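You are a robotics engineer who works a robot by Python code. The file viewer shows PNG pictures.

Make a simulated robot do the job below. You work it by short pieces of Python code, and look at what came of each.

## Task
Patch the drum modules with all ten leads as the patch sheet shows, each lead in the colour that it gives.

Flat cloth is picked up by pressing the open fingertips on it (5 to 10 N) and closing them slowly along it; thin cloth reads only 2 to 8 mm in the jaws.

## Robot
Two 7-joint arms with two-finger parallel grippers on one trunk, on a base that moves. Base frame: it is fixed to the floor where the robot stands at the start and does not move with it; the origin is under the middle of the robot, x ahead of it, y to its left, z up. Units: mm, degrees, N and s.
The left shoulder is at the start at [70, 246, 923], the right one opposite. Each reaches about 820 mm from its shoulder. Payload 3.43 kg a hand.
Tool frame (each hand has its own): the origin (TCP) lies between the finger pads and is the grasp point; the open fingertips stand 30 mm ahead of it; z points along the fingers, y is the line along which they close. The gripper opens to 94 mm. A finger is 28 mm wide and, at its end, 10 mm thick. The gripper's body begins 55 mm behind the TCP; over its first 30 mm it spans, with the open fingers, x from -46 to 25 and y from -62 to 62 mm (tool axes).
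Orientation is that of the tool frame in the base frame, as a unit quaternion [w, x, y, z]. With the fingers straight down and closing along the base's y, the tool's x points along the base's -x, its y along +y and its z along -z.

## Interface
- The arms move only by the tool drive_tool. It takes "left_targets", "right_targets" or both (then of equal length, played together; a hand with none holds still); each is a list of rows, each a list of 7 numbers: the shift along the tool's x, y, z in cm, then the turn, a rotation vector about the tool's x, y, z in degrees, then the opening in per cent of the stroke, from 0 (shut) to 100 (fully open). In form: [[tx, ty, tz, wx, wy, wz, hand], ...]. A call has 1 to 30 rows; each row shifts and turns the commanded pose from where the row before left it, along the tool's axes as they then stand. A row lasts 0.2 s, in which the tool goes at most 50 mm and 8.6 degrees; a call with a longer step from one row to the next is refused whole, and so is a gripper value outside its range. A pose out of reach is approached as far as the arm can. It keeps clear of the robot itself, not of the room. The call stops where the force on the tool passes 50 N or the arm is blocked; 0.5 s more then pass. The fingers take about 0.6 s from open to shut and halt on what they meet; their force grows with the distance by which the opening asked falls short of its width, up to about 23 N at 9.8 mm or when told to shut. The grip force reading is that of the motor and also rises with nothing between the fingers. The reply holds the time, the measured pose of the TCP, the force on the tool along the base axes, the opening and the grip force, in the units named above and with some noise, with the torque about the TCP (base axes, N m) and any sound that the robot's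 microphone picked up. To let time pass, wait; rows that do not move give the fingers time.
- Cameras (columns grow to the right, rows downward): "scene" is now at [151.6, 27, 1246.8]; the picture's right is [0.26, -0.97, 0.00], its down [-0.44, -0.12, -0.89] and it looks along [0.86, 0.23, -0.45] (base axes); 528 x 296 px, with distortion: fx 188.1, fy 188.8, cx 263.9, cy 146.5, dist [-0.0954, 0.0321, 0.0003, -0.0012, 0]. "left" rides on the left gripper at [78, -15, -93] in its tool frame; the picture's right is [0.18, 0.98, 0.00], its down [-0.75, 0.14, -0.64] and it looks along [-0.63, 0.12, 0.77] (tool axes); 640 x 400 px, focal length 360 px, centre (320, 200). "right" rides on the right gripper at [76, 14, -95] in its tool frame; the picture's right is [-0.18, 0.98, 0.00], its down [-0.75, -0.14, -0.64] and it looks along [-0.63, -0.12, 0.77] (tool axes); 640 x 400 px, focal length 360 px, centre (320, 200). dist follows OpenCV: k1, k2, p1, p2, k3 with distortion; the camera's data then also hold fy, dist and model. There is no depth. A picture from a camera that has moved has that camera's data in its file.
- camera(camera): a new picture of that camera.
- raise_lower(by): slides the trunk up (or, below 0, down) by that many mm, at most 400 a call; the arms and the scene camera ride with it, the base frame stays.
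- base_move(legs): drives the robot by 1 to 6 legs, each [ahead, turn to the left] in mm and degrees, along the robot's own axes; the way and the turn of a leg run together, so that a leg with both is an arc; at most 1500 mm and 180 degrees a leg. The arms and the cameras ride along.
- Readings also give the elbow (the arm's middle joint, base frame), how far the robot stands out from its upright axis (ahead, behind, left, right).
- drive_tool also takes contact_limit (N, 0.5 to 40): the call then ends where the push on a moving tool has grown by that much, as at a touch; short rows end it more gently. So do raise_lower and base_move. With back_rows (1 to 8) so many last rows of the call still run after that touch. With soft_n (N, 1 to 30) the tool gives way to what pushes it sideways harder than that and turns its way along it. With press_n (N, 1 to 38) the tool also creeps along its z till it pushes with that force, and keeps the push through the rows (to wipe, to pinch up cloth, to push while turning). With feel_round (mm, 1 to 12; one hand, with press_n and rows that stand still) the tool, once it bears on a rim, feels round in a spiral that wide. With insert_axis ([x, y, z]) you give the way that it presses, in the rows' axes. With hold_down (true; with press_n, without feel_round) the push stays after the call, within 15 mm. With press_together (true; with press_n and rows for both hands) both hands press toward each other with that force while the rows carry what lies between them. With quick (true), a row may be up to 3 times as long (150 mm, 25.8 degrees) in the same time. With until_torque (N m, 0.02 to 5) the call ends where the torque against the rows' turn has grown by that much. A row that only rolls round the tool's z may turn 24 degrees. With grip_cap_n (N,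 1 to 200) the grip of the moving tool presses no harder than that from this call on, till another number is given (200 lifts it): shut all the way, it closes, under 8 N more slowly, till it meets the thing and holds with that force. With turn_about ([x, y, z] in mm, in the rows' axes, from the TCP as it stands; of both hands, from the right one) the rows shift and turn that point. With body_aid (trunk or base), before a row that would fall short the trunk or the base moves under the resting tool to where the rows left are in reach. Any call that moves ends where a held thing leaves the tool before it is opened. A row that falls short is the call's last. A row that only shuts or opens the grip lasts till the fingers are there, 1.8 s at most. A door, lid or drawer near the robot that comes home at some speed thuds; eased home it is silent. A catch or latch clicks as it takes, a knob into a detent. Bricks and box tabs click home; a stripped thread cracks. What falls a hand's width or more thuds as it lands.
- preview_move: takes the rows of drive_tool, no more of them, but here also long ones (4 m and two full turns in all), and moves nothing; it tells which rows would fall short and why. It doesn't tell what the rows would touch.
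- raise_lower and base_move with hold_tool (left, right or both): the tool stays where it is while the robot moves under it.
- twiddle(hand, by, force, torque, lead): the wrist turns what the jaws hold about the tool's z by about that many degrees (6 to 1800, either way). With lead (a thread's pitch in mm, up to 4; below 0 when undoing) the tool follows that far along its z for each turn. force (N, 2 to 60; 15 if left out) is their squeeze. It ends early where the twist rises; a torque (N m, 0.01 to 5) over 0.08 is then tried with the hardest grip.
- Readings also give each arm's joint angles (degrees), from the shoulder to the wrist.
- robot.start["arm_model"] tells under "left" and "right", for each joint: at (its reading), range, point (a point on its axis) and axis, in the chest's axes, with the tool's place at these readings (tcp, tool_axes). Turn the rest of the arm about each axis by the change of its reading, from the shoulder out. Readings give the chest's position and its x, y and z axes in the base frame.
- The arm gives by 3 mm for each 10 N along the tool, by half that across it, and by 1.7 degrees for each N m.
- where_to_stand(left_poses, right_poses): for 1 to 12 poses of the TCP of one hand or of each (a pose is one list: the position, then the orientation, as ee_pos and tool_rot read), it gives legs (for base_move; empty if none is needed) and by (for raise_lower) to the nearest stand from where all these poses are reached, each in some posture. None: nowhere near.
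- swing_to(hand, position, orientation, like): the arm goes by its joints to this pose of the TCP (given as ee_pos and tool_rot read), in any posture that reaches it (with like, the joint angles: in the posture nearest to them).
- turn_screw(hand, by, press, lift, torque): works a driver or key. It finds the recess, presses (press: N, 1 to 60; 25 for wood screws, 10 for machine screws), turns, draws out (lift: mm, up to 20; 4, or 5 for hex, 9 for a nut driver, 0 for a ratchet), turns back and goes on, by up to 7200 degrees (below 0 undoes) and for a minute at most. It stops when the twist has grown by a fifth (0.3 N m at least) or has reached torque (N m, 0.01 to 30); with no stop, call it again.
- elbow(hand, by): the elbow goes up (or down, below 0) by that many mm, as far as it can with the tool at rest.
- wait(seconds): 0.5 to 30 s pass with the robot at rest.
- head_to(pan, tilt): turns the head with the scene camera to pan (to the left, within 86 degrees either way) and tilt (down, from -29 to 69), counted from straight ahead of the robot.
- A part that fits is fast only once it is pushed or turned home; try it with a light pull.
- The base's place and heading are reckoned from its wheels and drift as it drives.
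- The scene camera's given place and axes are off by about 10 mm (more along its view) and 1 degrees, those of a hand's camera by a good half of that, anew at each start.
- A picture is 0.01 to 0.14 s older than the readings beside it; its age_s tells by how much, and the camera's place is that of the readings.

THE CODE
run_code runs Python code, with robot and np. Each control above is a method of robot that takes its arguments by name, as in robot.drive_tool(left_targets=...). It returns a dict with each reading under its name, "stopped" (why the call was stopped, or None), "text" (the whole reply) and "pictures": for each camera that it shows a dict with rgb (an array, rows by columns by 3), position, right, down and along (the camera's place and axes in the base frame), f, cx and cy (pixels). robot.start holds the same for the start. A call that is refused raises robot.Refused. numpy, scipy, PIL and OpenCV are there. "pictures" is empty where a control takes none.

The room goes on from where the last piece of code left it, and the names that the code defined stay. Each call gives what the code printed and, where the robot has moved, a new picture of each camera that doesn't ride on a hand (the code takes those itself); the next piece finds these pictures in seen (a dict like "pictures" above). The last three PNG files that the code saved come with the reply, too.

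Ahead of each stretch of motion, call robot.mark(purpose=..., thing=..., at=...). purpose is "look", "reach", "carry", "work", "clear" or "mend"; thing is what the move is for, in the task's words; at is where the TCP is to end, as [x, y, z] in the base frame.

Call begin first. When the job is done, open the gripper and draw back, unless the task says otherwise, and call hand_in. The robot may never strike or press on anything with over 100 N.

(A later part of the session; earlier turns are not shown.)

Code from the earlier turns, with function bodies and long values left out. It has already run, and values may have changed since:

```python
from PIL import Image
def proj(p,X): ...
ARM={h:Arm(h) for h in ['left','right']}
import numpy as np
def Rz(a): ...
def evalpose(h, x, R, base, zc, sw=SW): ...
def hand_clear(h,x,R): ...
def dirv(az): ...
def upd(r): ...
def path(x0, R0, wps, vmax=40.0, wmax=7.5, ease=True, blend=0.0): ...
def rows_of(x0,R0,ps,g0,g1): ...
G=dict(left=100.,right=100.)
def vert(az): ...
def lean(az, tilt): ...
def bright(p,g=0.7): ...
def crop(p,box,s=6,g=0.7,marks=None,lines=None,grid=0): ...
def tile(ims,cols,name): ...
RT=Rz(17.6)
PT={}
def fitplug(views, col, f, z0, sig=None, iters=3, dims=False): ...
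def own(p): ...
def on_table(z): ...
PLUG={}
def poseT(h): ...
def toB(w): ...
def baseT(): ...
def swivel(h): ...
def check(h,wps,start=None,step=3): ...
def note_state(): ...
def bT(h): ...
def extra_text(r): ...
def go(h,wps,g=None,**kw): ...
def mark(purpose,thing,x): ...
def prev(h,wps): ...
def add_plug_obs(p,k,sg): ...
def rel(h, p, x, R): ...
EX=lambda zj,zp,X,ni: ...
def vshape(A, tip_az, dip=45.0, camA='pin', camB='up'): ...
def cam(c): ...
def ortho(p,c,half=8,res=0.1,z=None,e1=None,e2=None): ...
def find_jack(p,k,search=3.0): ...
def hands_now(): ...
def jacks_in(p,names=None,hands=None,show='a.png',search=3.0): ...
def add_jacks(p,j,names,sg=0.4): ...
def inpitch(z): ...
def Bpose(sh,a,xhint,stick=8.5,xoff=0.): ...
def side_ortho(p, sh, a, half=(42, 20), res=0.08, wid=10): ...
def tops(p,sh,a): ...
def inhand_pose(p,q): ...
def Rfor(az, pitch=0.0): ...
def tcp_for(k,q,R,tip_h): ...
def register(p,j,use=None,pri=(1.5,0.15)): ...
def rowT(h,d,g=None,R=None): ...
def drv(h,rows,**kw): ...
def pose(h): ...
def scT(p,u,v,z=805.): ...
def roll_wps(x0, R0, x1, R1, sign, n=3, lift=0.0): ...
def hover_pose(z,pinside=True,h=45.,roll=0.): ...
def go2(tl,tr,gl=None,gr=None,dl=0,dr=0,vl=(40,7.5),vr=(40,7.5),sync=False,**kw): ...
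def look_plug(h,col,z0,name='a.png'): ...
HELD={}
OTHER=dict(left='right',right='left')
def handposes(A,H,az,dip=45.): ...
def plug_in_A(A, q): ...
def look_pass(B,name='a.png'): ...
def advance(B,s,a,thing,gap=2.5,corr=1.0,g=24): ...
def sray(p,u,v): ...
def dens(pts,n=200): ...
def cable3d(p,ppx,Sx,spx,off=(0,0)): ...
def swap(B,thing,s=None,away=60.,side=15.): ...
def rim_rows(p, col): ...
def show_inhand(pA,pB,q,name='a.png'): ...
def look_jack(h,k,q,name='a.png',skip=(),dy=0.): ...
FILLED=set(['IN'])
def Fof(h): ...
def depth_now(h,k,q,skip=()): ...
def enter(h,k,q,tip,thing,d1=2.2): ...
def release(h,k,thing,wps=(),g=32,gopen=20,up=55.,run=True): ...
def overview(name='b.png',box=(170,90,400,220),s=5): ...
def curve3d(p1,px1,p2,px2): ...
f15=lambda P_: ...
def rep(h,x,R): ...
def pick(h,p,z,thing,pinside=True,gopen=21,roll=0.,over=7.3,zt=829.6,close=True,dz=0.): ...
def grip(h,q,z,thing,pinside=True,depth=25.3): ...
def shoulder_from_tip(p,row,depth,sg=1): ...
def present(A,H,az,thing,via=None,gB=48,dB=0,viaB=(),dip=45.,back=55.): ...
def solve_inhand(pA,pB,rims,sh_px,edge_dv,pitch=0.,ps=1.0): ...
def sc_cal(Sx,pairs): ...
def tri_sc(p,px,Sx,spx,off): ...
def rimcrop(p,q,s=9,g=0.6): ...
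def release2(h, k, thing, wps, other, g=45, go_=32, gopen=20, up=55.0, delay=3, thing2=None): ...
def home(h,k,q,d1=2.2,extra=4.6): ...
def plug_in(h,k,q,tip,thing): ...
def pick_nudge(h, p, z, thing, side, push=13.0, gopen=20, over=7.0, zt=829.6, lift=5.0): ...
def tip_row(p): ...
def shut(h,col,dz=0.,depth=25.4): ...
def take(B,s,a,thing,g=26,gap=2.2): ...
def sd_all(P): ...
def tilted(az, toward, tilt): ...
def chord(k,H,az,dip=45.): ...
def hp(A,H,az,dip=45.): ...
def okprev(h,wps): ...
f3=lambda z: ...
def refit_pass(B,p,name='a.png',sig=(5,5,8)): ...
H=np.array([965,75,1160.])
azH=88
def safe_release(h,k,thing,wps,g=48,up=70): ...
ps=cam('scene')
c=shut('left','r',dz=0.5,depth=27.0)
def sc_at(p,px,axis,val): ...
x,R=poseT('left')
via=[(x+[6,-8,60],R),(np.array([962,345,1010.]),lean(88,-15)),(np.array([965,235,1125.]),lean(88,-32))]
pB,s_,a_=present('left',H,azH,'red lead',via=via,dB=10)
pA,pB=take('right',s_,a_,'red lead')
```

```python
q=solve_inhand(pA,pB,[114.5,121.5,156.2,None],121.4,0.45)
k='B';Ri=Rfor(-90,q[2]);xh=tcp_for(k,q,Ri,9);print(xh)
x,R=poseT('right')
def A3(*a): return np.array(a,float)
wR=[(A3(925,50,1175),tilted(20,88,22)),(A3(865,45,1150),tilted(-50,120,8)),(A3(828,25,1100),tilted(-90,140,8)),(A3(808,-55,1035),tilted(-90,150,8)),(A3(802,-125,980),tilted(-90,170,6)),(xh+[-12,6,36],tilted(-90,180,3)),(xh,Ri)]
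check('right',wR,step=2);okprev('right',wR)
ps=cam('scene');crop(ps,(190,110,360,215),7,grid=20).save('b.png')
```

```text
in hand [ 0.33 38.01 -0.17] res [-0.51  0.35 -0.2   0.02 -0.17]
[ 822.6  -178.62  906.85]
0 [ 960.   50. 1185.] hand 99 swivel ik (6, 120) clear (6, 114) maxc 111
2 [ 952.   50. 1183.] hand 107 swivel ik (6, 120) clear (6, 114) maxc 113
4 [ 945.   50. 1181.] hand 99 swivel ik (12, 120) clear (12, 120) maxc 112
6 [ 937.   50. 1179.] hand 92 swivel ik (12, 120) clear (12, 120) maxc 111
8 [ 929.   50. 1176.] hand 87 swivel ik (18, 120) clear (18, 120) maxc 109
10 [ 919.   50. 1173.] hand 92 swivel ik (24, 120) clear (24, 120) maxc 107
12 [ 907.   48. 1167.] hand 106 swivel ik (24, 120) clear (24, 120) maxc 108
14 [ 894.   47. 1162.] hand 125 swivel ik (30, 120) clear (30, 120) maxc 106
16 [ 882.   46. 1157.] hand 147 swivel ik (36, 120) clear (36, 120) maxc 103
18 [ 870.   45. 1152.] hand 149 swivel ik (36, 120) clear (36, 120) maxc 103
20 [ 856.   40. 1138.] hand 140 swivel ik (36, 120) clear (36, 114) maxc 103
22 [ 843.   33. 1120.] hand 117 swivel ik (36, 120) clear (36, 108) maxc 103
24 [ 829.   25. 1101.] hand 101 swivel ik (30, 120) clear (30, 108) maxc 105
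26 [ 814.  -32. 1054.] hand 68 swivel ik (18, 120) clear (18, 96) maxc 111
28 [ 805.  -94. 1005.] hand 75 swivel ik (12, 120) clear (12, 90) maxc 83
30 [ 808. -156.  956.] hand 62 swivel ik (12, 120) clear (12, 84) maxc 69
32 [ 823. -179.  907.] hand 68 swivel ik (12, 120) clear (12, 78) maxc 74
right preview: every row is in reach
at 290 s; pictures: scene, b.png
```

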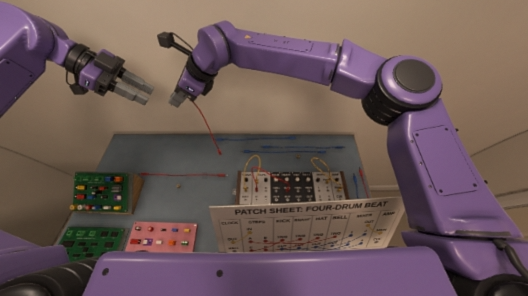

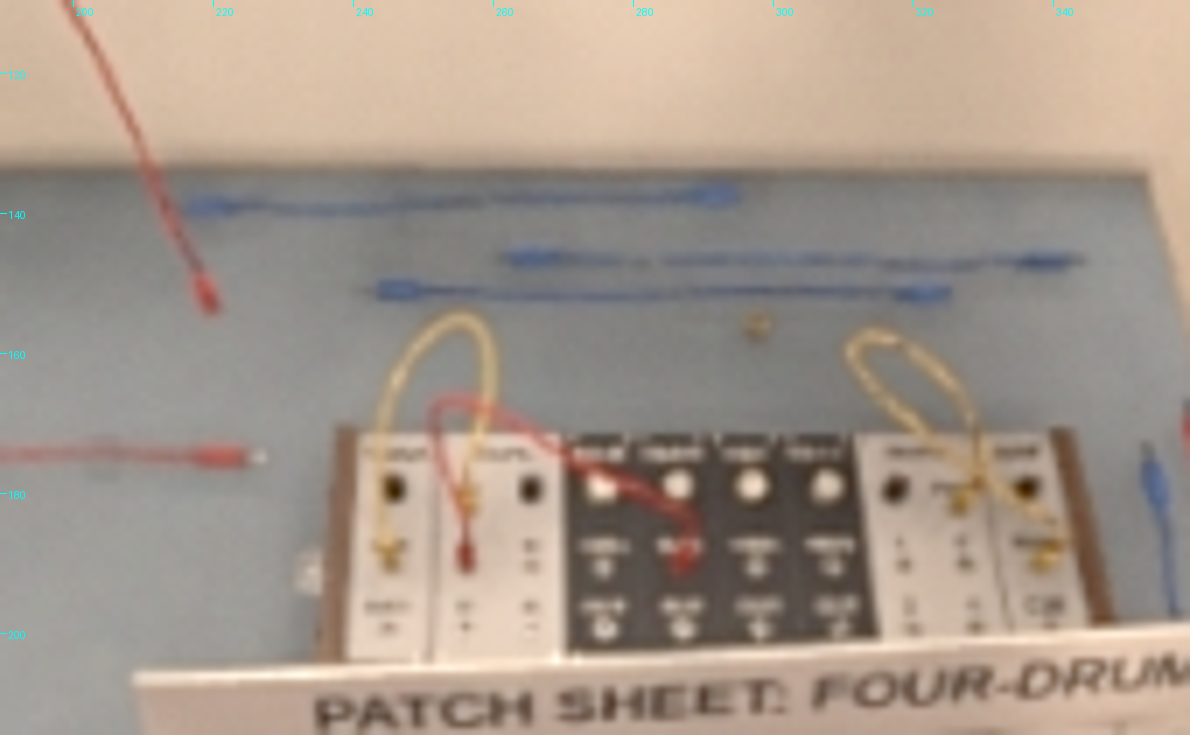

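```python
wL=[(A3(930,230,1150),lean(90,-35)),(A3(850,225,985),lean(90,-12))];okprev('left',wL);check('left',wL,step=4)
mark('carry','red lead',xh)
go2(wL,wR,gl=32,gr=0,vr=(28,7.5))
pJ,tip,j=look_jack('right',k,q,dy=0.2);rimcrop(pJ,q).save('c.png');overview()
```

```text
left preview: every row is in reach
0 [ 960.  166. 1195.] hand 93 swivel ik (-114, 54) clear (-114, 54) maxc 100
4 [ 904.  228. 1097.] hand 154 swivel ik (-42, 84) clear (-42, 84) maxc 148
8 [850. 225. 985.] hand 144 swivel ik (-120, 54) clear (-120, 54) maxc 148
left t298.5 [851.1 224.3 986.8] F [-0.3  0.2  0.7] w 30.0 gf 0.1 q [ 91  96  76 118 -59 -88 -44] sw -85 clr 148 zc 1247
right t298.5 [ 824.5 -179.4  905. ] F [ 0.4 -0.2  0. ] w 8.6 gf 22.3 q [116  -1  42 111  93  45 172] sw 40 clr 77 zc 1247
{'D': ([-0.5, -0.6], 0.78), 'KT': ([-0.8, -0.4], 1.57)}
aim B [-3.2  1.4] 0.54
used ['D', 'KT'] e [ 0.7   0.16  0.92  0.01 -0.02  0.04] rms 0.06 tip-jack [ 2.42 -0.91  8.36] axis [ 0.01  0.   -1.  ] front row 122.3 model [114.1 121.5 156.  176.4]
at 300 s; pictures: scene, a.png, c.png, b.png
```

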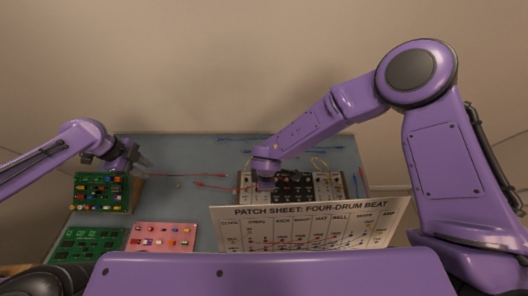

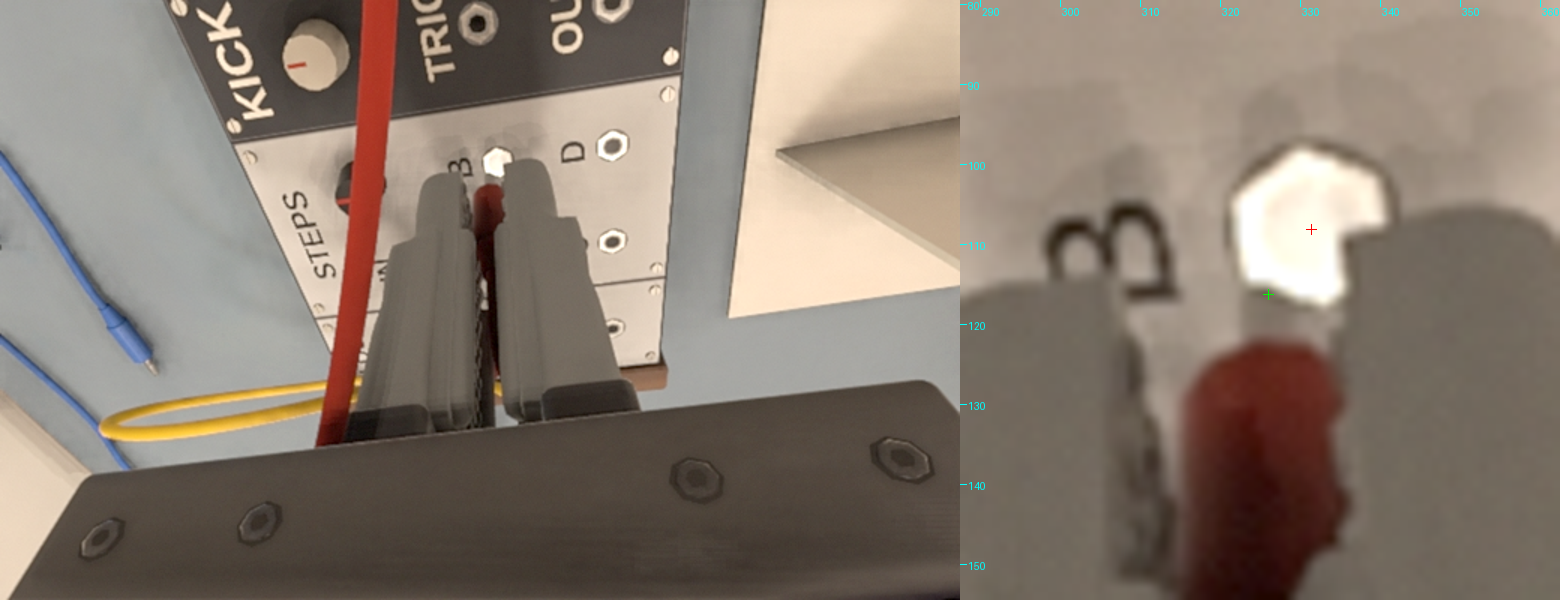

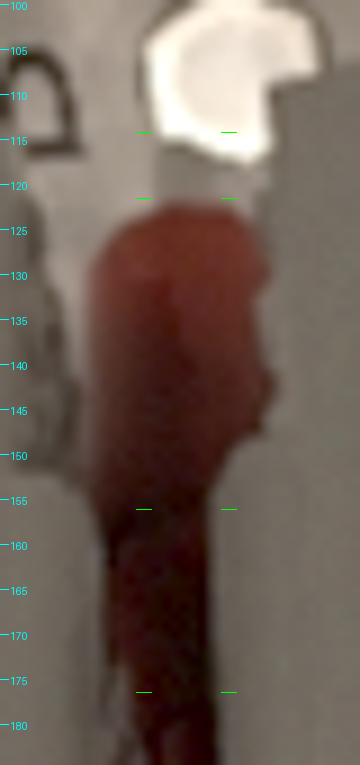

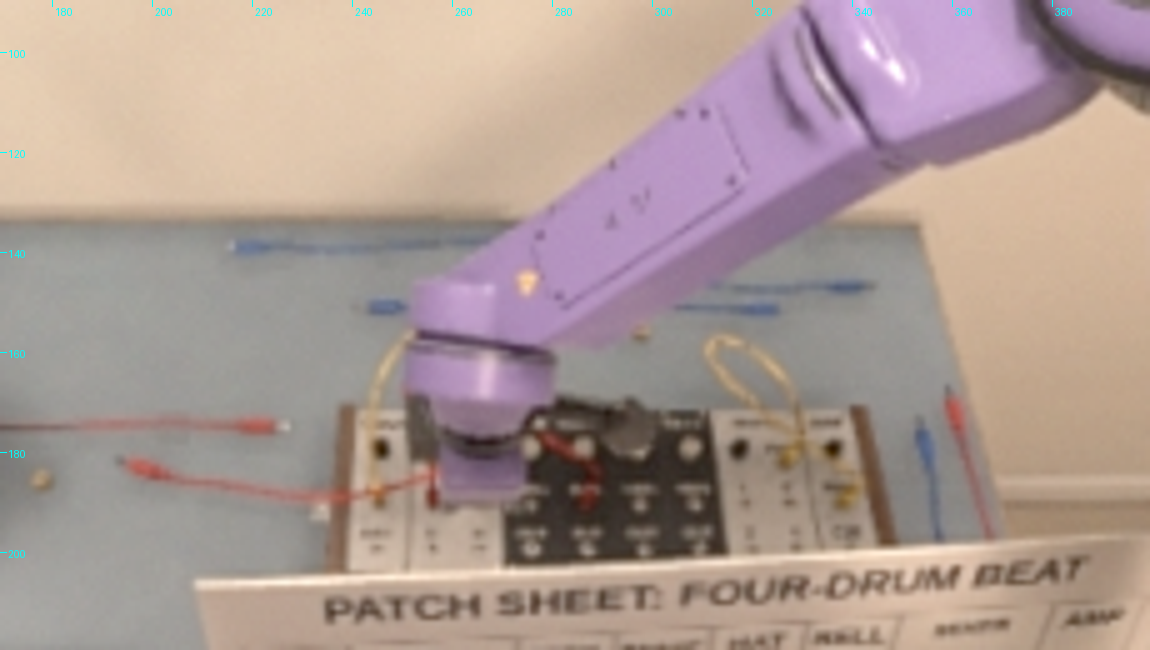

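```python
def enter(h,k,q,tip,thing,d1=2.2,roll=0.):
    R=poseT(h)[1];mark('work',thing,tcp_for(k,q,R,-14))
    H_=tip[2]
    r0=rowT(h,[-tip[0],-tip[1],-(H_-3)*0.55],R=R);r0[5]=roll;R=R@Rz(roll)
    rows=[r0,rowT(h,[0,0,-(H_-3)*0.45],R=R),rowT(h,[0,0,-2],R=R),rowT(h,[0,0,-1-d1/2],R=R),rowT(h,[0,0,-d1/2],R=R),rowT(h,[0,0,0],R=R),rowT(h,[0,0,0],R=R)]
    drv(h,rows);F=Fof(h);print('  mean F',F)
    p,t=depth_now(h,k,q);return p,t,F
def plug_in(h,k,q,tip,thing,roll=0.):
    p,t,F=enter(h,k,q,tip,thing,roll=roll);ims=[crop(p,(288,85,363,160),6,grid=10)];ok=False
    if F[2]<3.0 and np.hypot(*F[:2])<3:
        p,t,ok=home(h,k,q);ims.append(crop(p,(288,85,363,160),6,grid=10))
    tile(ims,2,'c.png');print('HOME' if ok else 'not home');return ok
print(np.degrees(ARM['right'].rng[6]))
q=[q[0]-0.3,q[1]-0.1,q[2]];tip2=tip+[0,0.3,0.1]
ok=plug_in('right',k,q,tip2,'red lead',roll=-4)
```

```text
[-172.  172.]
right t301.2 [ 822.8 -178.6  895.1] F [-0.7 -0.4  1. ] w 8.6 gf 23.0 q [114  -2  42 110  92  44 169] sw 40 clr 76 zc 1247
  mean F [-1.16 -0.35  1.59]
  tip-jack [ 0.01 -0.5  -1.94] ['D', 'KT'] front row 122.4
right t302.9 [ 822.2 -178.4  884.3] F [-1.5 -3.  16.6] w 8.6 gf 23.5 q [112  -3  41 109  91  43 170] sw 40 clr 74 zc 1247
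   >> None ['heard: snap']
  mean F [-0.73 -2.38 15.01]
  tip-jack [  0.02  -0.55 -13.14] ['D', 'KT'] front row 122.6
HOME
at 304 s; pictures: scene, c.png
```

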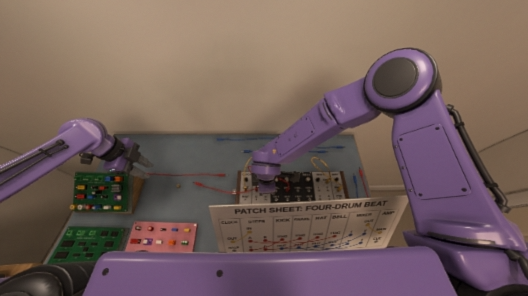

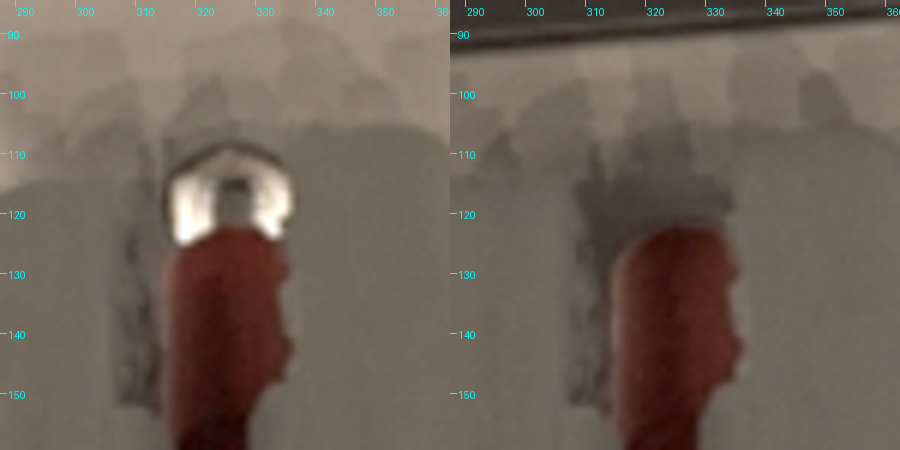

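```python
ps=cam('scene');pl=cam('left');tile([crop(ps,(170,165,250,205),10,grid=10),Image.fromarray(bright(pl))],2,'a.png')
sh=scT(ps,195.2,182);re=scT(ps,203,184);print(sh,re,np.degrees(np.arctan2(*(sh-re)[1::-1])))
H=A3(892,35,1020);azH=76;print(chord('B',H,azH))
a,(xA,RA),(xB,RB)=hp('left',H,azH)
print(rep('left',xA,RA),hand_clear('left',xA,RA),rep('right',xB,RB),rep('right',xB-100*a,RB))
xr,Rr=poseT('right')
w0=(xr+[0,0,150],Rr@Rz(-22))
wR=[w0]+roll_wps(*w0,xB-105*a+[0,0,10],RB,-1,n=3,lift=25)
check('right',[(xr+[0,0,40],Rr@Rz(-5))]+wR);okprev('right',[(xr+[0,0,40],Rr@Rz(-5))]+wR)
```

```text
[872.53 105.43 805.  ] [864.33  71.73 805.  ] 76.31657074925798
259.6520295481303
-102..36 c135 128.05786885966074 18..90 c105 0..96 c116
0 [ 822. -178.  904.] hand 62 swivel ik (12, 120) clear (12, 78) maxc 73
3 [ 822. -178. 1020.] hand 65 swivel ik (0, 120) clear (0, 90) maxc 82
6 [ 828. -163. 1056.] hand 54 swivel ik (-6, 120) clear (-6, 96) maxc 98
9 [ 835. -146. 1080.] hand 65 swivel ik (-6, 120) clear (-6, 96) maxc 114
12 [ 842. -129. 1098.] hand 85 swivel ik (-6, 120) clear (-6, 96) maxc 114
15 [ 848. -112. 1112.] hand 89 swivel ik (-6, 120) clear (-6, 96) maxc 114
18 [ 855.  -95. 1123.] hand 83 swivel ik (-6, 120) clear (-6, 96) maxc 114
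21 [ 862.  -78. 1128.] hand 83 swivel ik (-6, 120) clear (-6, 96) maxc 114
24 [ 867.  -64. 1132.] hand 91 swivel ik (-12, 120) clear (-12, 96) maxc 114
right preview: every row is in reach
at 309 s; pictures: scene, a.png
```

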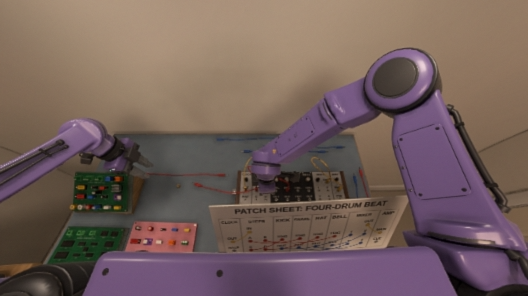

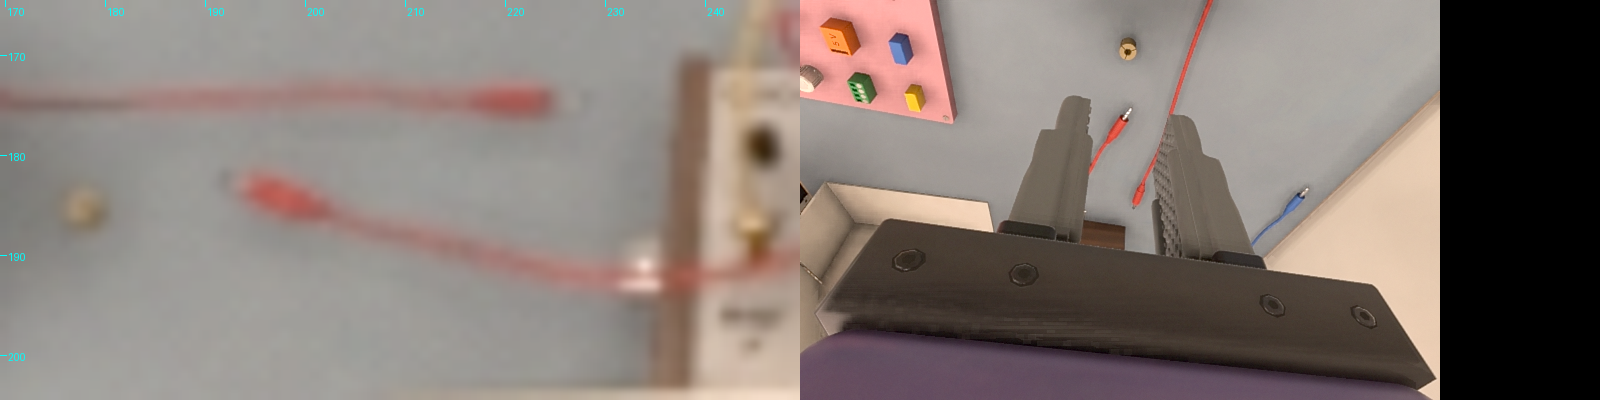

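```python
def release3(h,k,thing,wps,other=None,g=48,go_=32,gopen=20,up=110.,delay=3,thing2=None):
    # ease off, open a little, rise out of the loops (wps include the rise), open wider only then
    o=OTHER[h];x,R=poseT(h);F=max(0.,float(Fof(h)[2]));d=min(F*0.28,5.)
    if 'every row is in reach' not in okprev(h,wps) or (other and 'every row is in reach' not in okprev(o,other)): print('NOT RUN');return None
    ps_=path(x,R,list(wps),34);rows=[rowT(h,[0,0,d],R=R),[0,0,0,0,0,0,gopen]];gg=gopen
    for r_,(X,_,s) in zip(rows_of(x,R,ps_,gopen,g),ps_):
        if X[2]>=x[2]+up-1 or gg>gopen: gg=min(g,gg+7)
        r_[6]=gg;rows.append(r_)
    args={h:rows};G[h]=gg
    if other:
        xo,Ro=poseT(o);args[o]=[[0,0,0,0,0,0,G[o]]]*delay+rows_of(xo,Ro,path(xo,Ro,other),G[o],go_);G[o]=go_
        mark('reach',thing2 or thing,other[-1][0])
    else: mark('clear',thing,wps[-1][0])
    n=max(len(v) for v in args.values())
    for hh in args: args[hh]+=[[0,0,0,0,0,0,G[hh]]]*(n-len(args[hh]))
    FILLED.add(k);HELD.pop(h,None)
    for i in range(0,n,30):
        r=upd(robot.drive_tool(**{hh+'_targets':v[i:i+30] for hh,v in args.items()}))
        if r['stopped']: break
    for hh in args: bT(hh)
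    extra_text(r);note_state();return r
z0,e=fitplug([(pl,own(pl))],'r',on_table,[873,108,75],iters=4);print(z0,e)
xL,RL=hover_pose(z0,h=50)
r=release3('right','B','red lead',[(xr+[0,0,40],Rr@Rz(-5))]+wR,[(xL+[0,25,45],RL),(xL,RL)],delay=12,thing2='red lead (second plug)')
pP,zP=look_plug('left','r',z0);overview()
```

```text
[867.45 103.16  72.16] 0.13584726739262282
right preview: every row is in reach
left preview: every row is in reach
right t320.1 [ 868.4  -63.5 1129.8] F [-0.7  0.3 -0.1] w 44.6 gf 0.1 q [119  23  67 118  85  29  15] sw 61 clr 94 zc 1253
left t320.1 [870.7 110.8 879.3] F [-0.4 -0.5  0.3] w 30.0 gf 0.0 q [ 74  69  76 116 -87 -79 -33] sw -82 clr 150 zc 1253
plug [858.71 106.56  71.98] rms 0.12 moved [-8.74  3.4  -0.18]
at 323 s; pictures: scene, a.png, b.png
```

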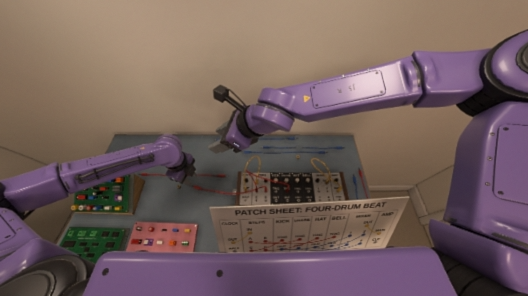

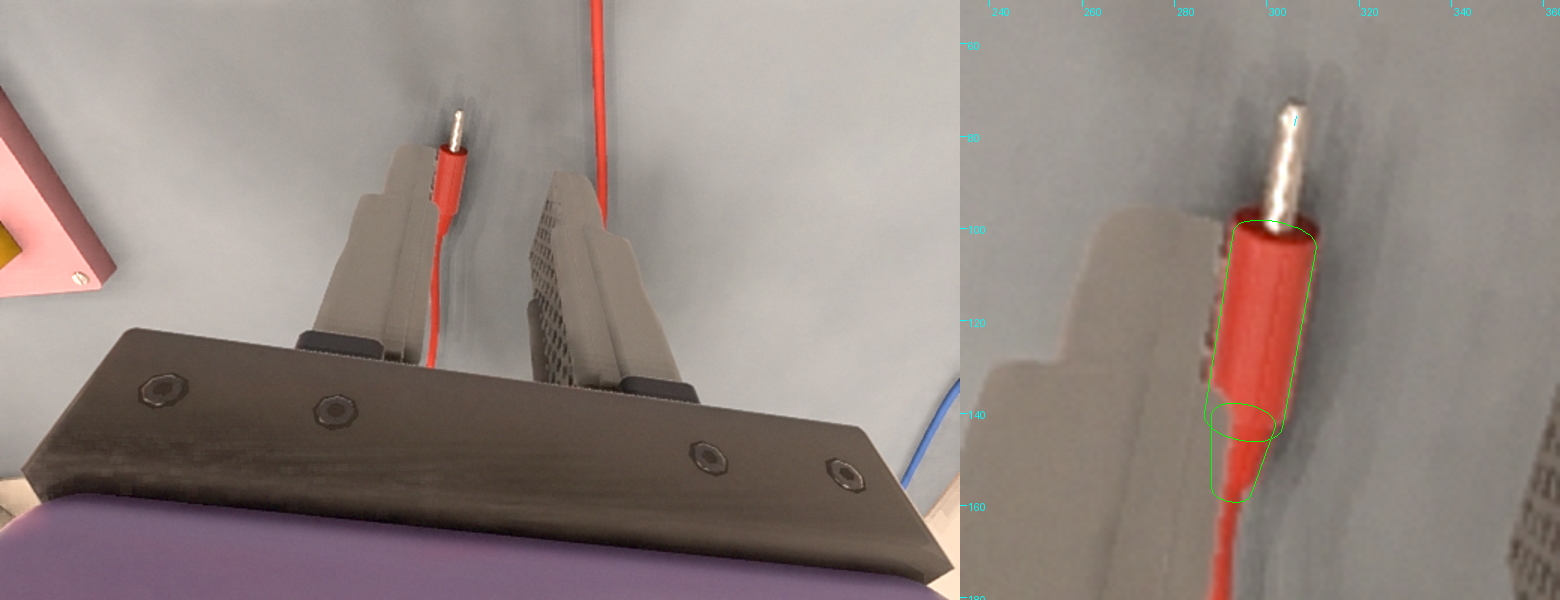

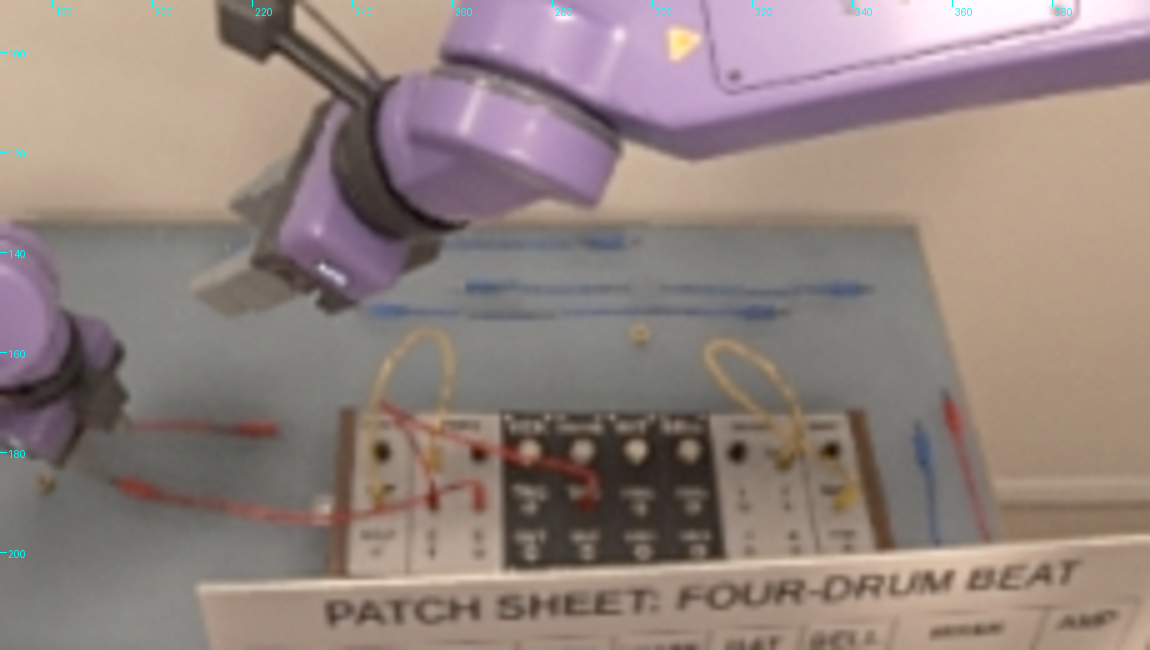

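```python
pP,zP=look_plug('left','r',zP)
zP2=zP+np.r_[dirv(zP[2])[:2]*0.8,0]
c=pick('left',pP,zP2,'red lead',gopen=22,over=7.0)
tip_row(c).save('c.png')
```

```text
plug [856.33 107.14  71.25] rms 0.124 moved [-2.38  0.59 -0.73]
left t327.1 [858.2 116.  830.9] F [1.3 0.5 4.3] w 20.0 gf 0.0 q [ 70  67  72 113 -94 -71 -36] sw -78 clr 150 zc 1253
in hand [-8.69 -0.43 25.3 ] axis [ 1.   -0.01 -0.  ] rms 0.146
left t327.8 [858.2 115.9 831.1] F [-0.3  0.1  1.4] w 8.6 gf 22.7 q [ 70  67  72 113 -94 -71 -36] sw -78 clr 150 zc 1253
at 328 s; pictures: scene, a.png, c.png
```

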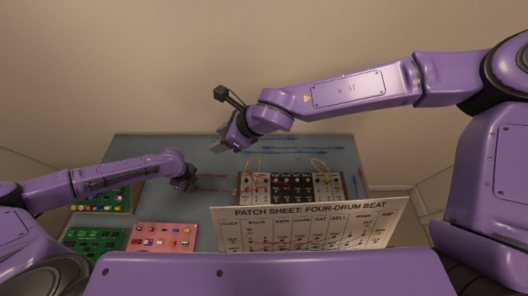

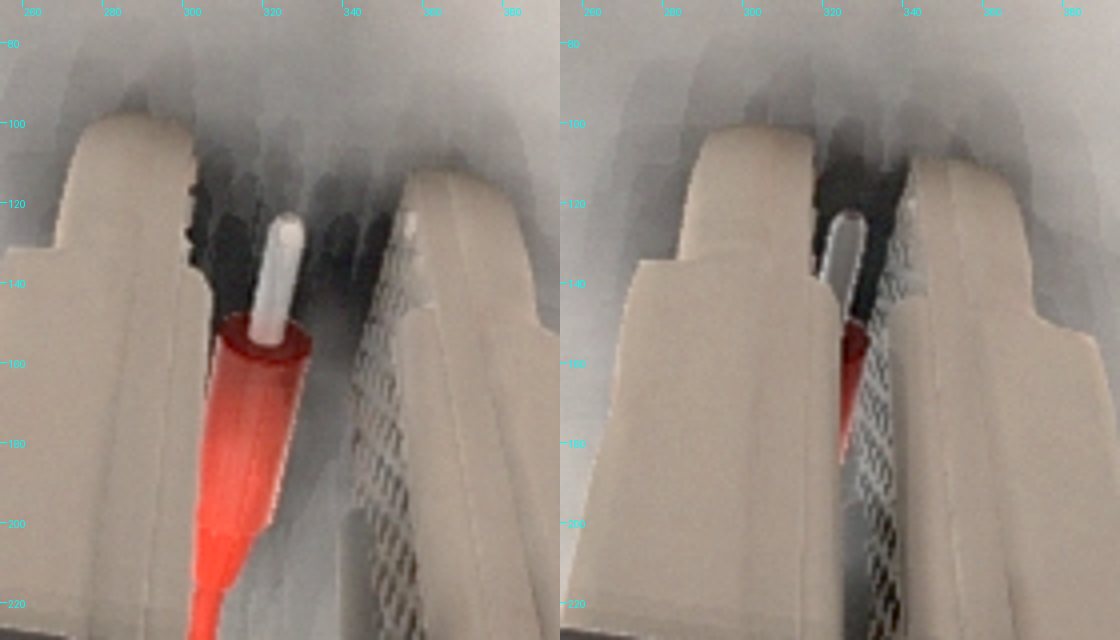

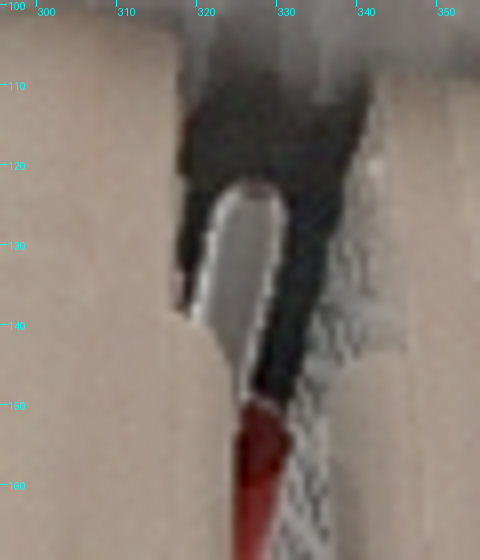

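```python
HELD['left']['s']=np.array([shoulder_from_tip(c,122.1,25.8),0,25.8]);print(HELD['left'])
x,R=poseT('left')
pB,s_,a_=present('left',H,azH,'red lead',via=[(x+[3,-5,45],R)],dB=4)
```

```text
{'s': array([-5.36,  0.  , 25.8 ]), 'sg': 1, 'col': 'r'}
left preview: every row is in reach
right preview: every row is in reach
left t330.2 [ 897.4   57.4 1035.3] F [-0.2  0.4 -0.6] w 8.8 gf 23.1 q [ 81  75  86 108 -28 -80 -61] sw -85 clr 134 zc 1254
right t330.2 [ 874.7  -29.5 1085.1] F [-1.  -0.1  0.5] w 44.6 gf 0.0 q [114  14  64 112  74  25  26] sw 61 clr 85 zc 1254
offset [0.49 0.98] rms 0.143 in taker [ 2.28  1.46 94.84] [0. 0. 1.]
at 330 s; pictures: scene, a.png
```

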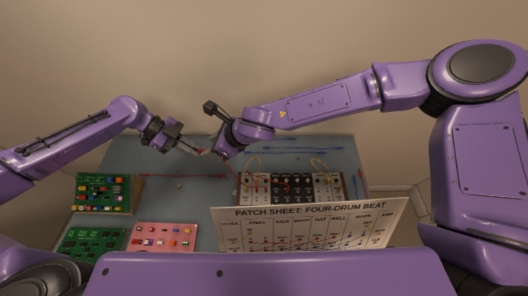

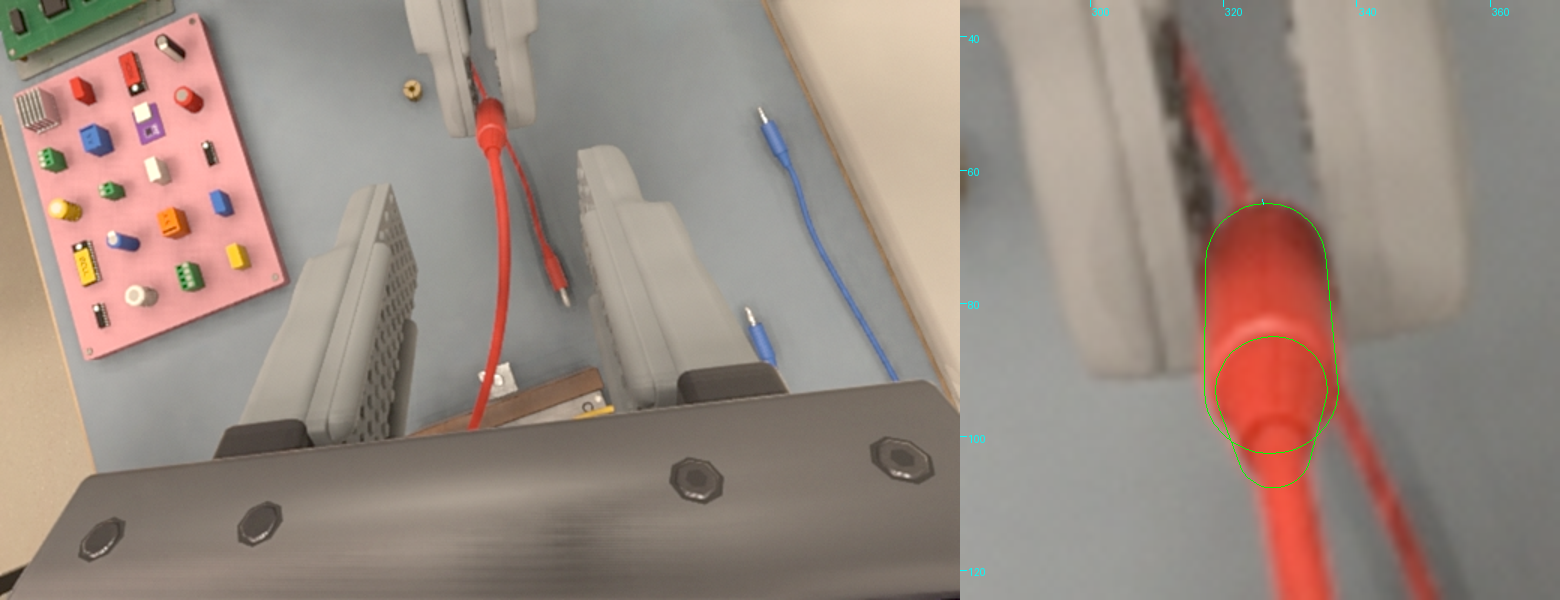

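```python
pA,pB=take('right',s_,a_,'red lead',gap=2.6)
```

```text
right t331.5 [ 885.3   10.8 1048.5] F [-0.7  0.5  0.8] w 24.5 gf 0.1 q [107   6  64 102  70  24  29] sw 62 clr 74 zc 1254
offset [-0.2  -0.79] rms 0.113 in taker [-0.18  0.21 39.56] [-0.    0.01  1.  ]
right t332.6 [ 885.3   10.8 1048.6] F [ 0.5  0.6 -0.4] w 8.5 gf 23.2 q [107   6  64 102  70  24  28] sw 62 clr 74 zc 1254
left t334.5 [ 909.9  107.2 1066. ] F [-0.1  0.4  0.6] w 30.1 gf 0.1 q [ 86  78  87 102 -20 -92 -60] sw -87 clr 121 zc 1250
right t334.5 [ 885.4   10.8 1048.6] F [-0.3 -0.1 -0.1] w 8.5 gf 22.6 q [108   6  64 102  72  24  28] sw 61 clr 71 zc 1250
(np.float64(123.56093311541471), 326)
A finger marks [[293.4758011466031, 143.10783191798498], [325.9006018117014, 148.40592916597885], [296.0506084070777, 118.99646503133651], [325.27307794190534, 124.01165606861919]] A shoulder [313.48 116.65] B rims [112.19 119.4  153.16 173.07]
at 335 s; pictures: scene, b.png, a.png
```

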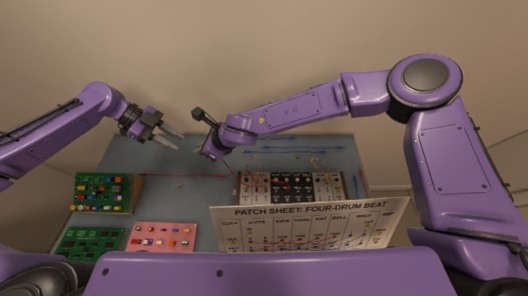

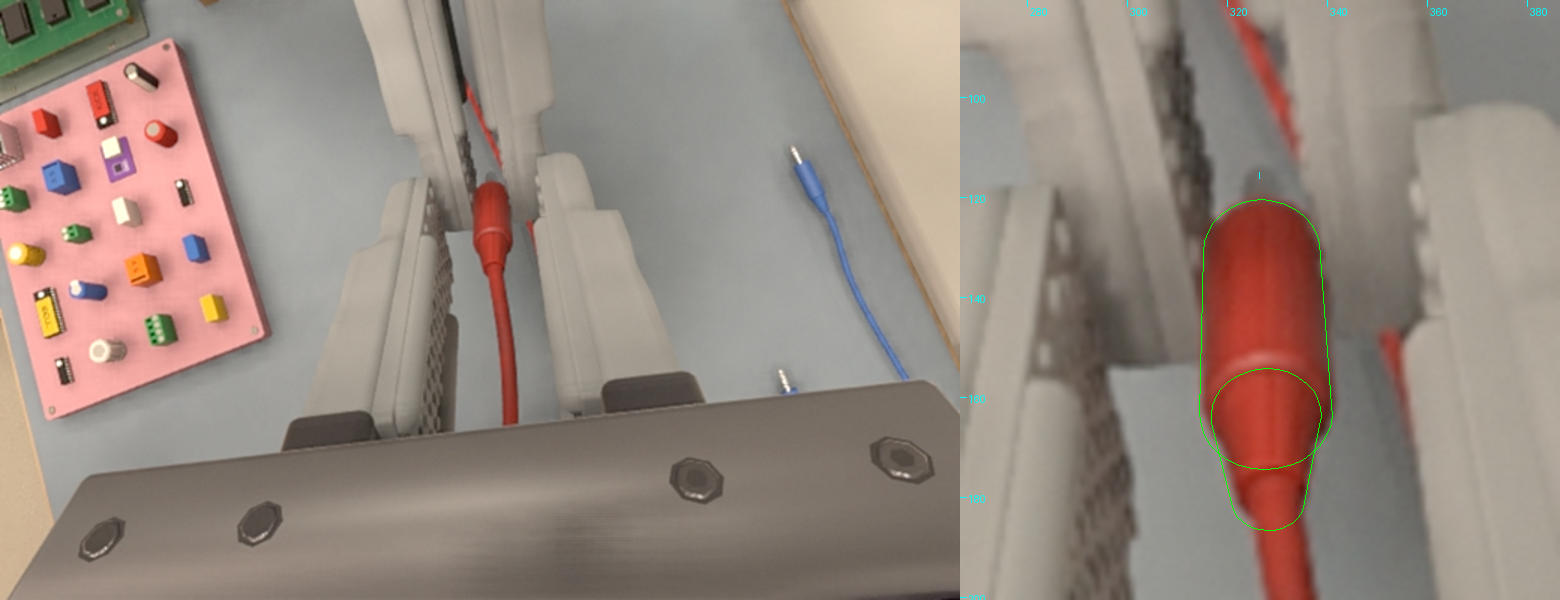

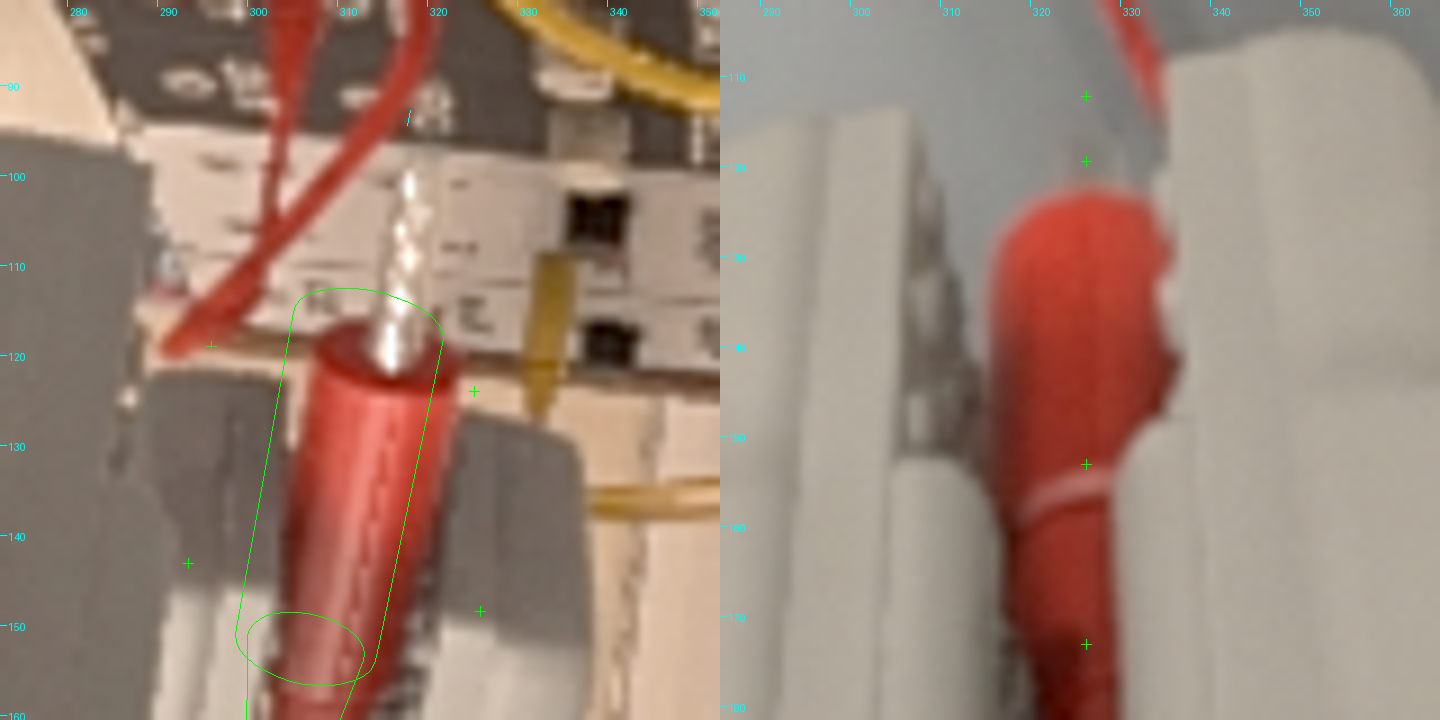

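```python
q=solve_inhand(pA,pB,[115.7,122.3,156.3,None],120.3,2.75)
k='BT';Ri=Rfor(178,q[2]);xh=tcp_for(k,q,Ri,9)
wR=[(A3(872,-85,1098),tilted(118,76,22)),(A3(872,-195,1100),vert(165)),(xh+[52,35,130],Ri),(xh+[8,3,35],Ri),(xh,Ri)]
check('right',wR);okprev('right',wR)
def q7s(h,x,R,sws=None):
    b,zc=baseT();e=evalpose(h,np.array(x,float),R,b,zc)
    if e is None: return '--'
    Q,sw,m,c,El=e;Q=np.degrees(Q);sg=1 if h=='right' else -1
    ok=(c>12)&(Q[:,5]*sg>0)&(Q[:,0]>0)&(sw*sg>15)
    return ' '.join('%d:%d(c%d m%d)'%(sw[i],Q[i,6],c[i],m[i]) for i in np.where(ok)[0][::3])
for az in (240,255,270,285): 
    print('R pick r1R',az,q7s('right',[905,-18,830],vert(az)))
    print('L pick r1R',az,q7s('left',[905,-18,830],vert(az)))
    print('L ins C',az,q7s('left',[789,-144,885],vert(az)))
    print('R ins C',az,q7s('right',[789,-144,885],vert(az)))
    print('L ins D',az,q7s('left',[788,-178,885],vert(az)))
```

```text
in hand [-0.85 39.5  -0.49] res [-0.78  0.45 -0.16  0.   -0.49]
0 [ 884.    4. 1052.] hand 102 swivel ik (12, 120) clear (12, 90) maxc 109
3 [ 878.  -39. 1074.] hand 112 swivel ik (0, 120) clear (0, 96) maxc 116
6 [ 872.  -82. 1097.] hand 107 swivel ik (-6, 120) clear (-6, 102) maxc 116
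9 [ 872. -128. 1099.] hand 116 swivel ik (-6, 120) clear (-6, 102) maxc 116
12 [ 872. -174. 1100.] hand 95 swivel ik (-12, 120) clear (-12, 102) maxc 116
15 [ 871. -249. 1070.] hand 69 swivel ik (-12, 120) clear (-12, 96) maxc 116
18 [ 851. -320.  995.] hand 56 swivel ik (-12, 120) clear (-12, 108) maxc 99
21 [ 819. -341.  908.] hand 61 swivel ik (-12, 120) clear (-12, 90) maxc 61
right preview: every row is in reach
R pick r1R 240 
L pick r1R 240 -119:146(c121 m25) -102:147(c125 m24) -84:148(c125 m23) -66:147(c125 m24) -48:144(c125 m27) -29:136(c125 m34)
L ins C 240 -24:168(c47 m3)
R ins C 240 24:-152(c43 m2) 42:-147(c51 m13) 59:-150(c49 m21) 78:-158(c19 m13)
L ins D 240 -29:170(c47 m1)
R pick r1R 255 
L pick r1R 255 -119:161(c121 m10) -102:162(c125 m9) -84:163(c125 m8) -66:162(c125 m9) -48:159(c125 m12) -29:151(c125 m20)
L ins C 255 -119:-161(c60 m10) -102:-161(c60 m10) -84:-161(c60 m10) -66:-163(c60 m8) -48:-166(c55 m5)
R ins C 255 24:-167(c43 m2) 42:-162(c51 m9) 59:-165(c49 m6)
L ins D 255 -119:-158(c59 m13) -102:-158(c59 m13) -84:-159(c59 m12) -66:-162(c59 m9) -48:-166(c54 m5)
R pick r1R 270 
L pick r1R 270 -36:169(c125 m2) -18:154(c122 m17)
L ins C 270 -119:-146(c60 m25) -102:-146(c60 m25) -84:-146(c60 m25) -66:-148(c60 m23) -48:-151(c55 m20) -29:-157(c49 m14)
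R ins C 270 78:171(c19 m0)
L ins D 270 -119:-143(c59 m28) -102:-143(c59 m28) -84:-144(c59 m27) -66:-147(c59 m24) -48:-151(c54 m20) -29:-159(c47 m9)
R pick r1R 285 
L pick r1R 285 -119:-168(c121 m3) -102:-167(c125 m4) -84:-166(c125 m5) -66:-167(c125 m4) -48:-170(c125 m1)
L ins C 285 -119:-131(c60 m25) -102:-131(c60 m25) -84:-131(c60 m25) -66:-133(c60 m25) -48:-136(c55 m25) -29:-142(c49 m14)
R ins C 285 24:162(c43 m2) 42:167(c51 m4) 59:164(c49 m7) 78:156(c19 m15)
L ins D 285 -119:-128(c59 m30) -102:-128(c59 m30) -84:-129(c59 m30) -66:-132(c59 m30) -48:-136(c54 m21) -29:-144(c47 m9)
at 335 s; pictures: scene
```

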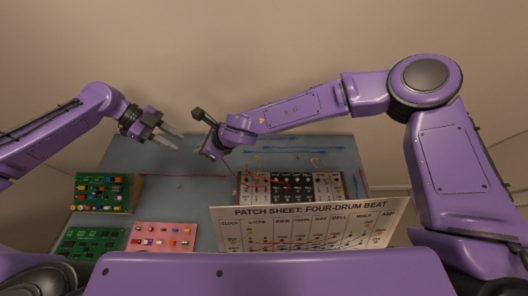

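```python
z0=PLUG['r1R'].copy();sh0,a0=on_table(z0)
xL=sh0+6.5*a0+[0,0,25.2+62];RL=vert(259)
xl,Rl=poseT('left')
wL=roll_wps(xl,Rl,xL+[0,10,70],RL,-1,n=4)[:-1]+[(xL+[0,10,45],vert(250)),(xL,RL)]
t=okprev('left',wL);print([np.round(w[0]).tolist() for w in wL],[round(np.degrees(np.arctan2(w[1][1,0],w[1][0,0]))) for w in wL])
if 'every row' in t:
    mark('carry','red lead',xh)
    go2(wL,wR,gl=32,gr=0,dl=3,vr=(34,7.5))
    pJ,tip,j=look_jack('right',k,q,dy=0.3);rimcrop(pJ,q).save('c.png');overview()
```

```text
left preview: left hand would fall short: row 22, 23, 24, 25, 26, 27 (row 22: the arm would meet the other arm; short by 6.0 mm and 4.0 degrees; the last pose is in reach with the trunk moved by -250.0 mm; with body_aid the robot looks for a place from which the rows are in reach)
[[909.0, 78.0, 1040.0], [907.0, 49.0, 1014.0], [906.0, 20.0, 988.0], [905.0, -9.0, 937.0], [905.0, -19.0, 892.0]] [127, 167, -147, -110, -101]
at 335 s; pictures: scene
```

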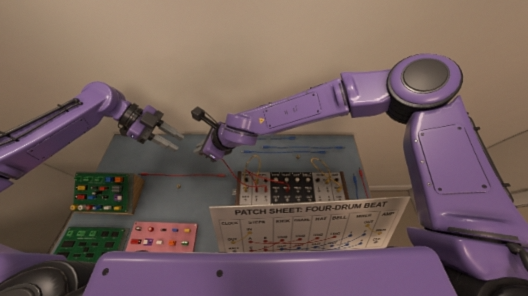

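```python
def rows2(tl,tr,gl=None,gr=None,dl=0,dr=0,vl=(40,7.5),vr=(40,7.5)):
    args={}
    for h,t,g,d,v in (('left',tl,gl,dl,vl),('right',tr,gr,dr,vr)):
        x0,R0=pose(h);args[h]=[(x0,R0,0)]*d+path(x0,R0,toB(t),*v)
    n=max(len(v) for v in args.values());kk=int(np.ceil(n/30));out={}
    for h in args:
        p_=args[h]+[args[h][-1]]*(n-len(args[h]));p_=p_[::-1][::kk][::-1]
        out[h+'_targets']=rows_of(*pose(h),p_,G[h],G[h])
    return out
def okprev2(*a,**kw):
    t=robot.preview_move(**rows2(*a,**kw))['text'];print('preview2:',t);return 'short' not in t
if okprev2(wL,wR,dl=3,vr=(34,7.5)):
    mark('carry','red lead',xh)
    go2(wL,wR,gl=32,gr=0,dl=3,vr=(34,7.5))
    pJ,tip,j=look_jack('right',k,q,dy=0.3);rimcrop(pJ,q).save('c.png');overview()
```

```text
preview2: every row is in reach
left t341.1 [902.8 -19.3 891. ] F [0.2 0.4 0.1] w 30.1 gf 0.0 q [ 90  41  60 108 -80 -72 168] sw -73 clr 150 zc 1258
right t341.1 [ 817.4 -343.   908.7] F [-0.2 -0.3  0.5] w 8.5 gf 23.0 q [ 114   35   34  127   68   53 -107] sw 53 clr 58 zc 1258
{'KT': ([-0.8, 0.9], 1.54), 'HT': ([-1.1, 1.0], 1.25), 'BO': ([-1.0, 1.2], 1.38), 'M1': ([-1.1, 1.3], 0.61), 'M2': ([-1.2, 1.5], 0.62), 'M3': ([-1.3, 1.5], 0.62), 'M4': ([-1.0, 1.6], 0.61), 'CUE': ([-1.1, 1.9], 0.63)}
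aim BT [-1.3  0.9] 1.04
used ['KT', 'HT', 'BO', 'M1', 'M2', 'M3', 'M4', 'CUE', 'BT'] e [ 0.86 -0.77  0.66 -0.14  0.02  0.04] rms 0.25 tip-jack [-0.46 -2.88  9.57] axis [-0. -0. -1.] front row 123.4 model [115.1 122.3 156.1 176. ]
at 341 s; pictures: scene, a.png, c.png, b.png
```

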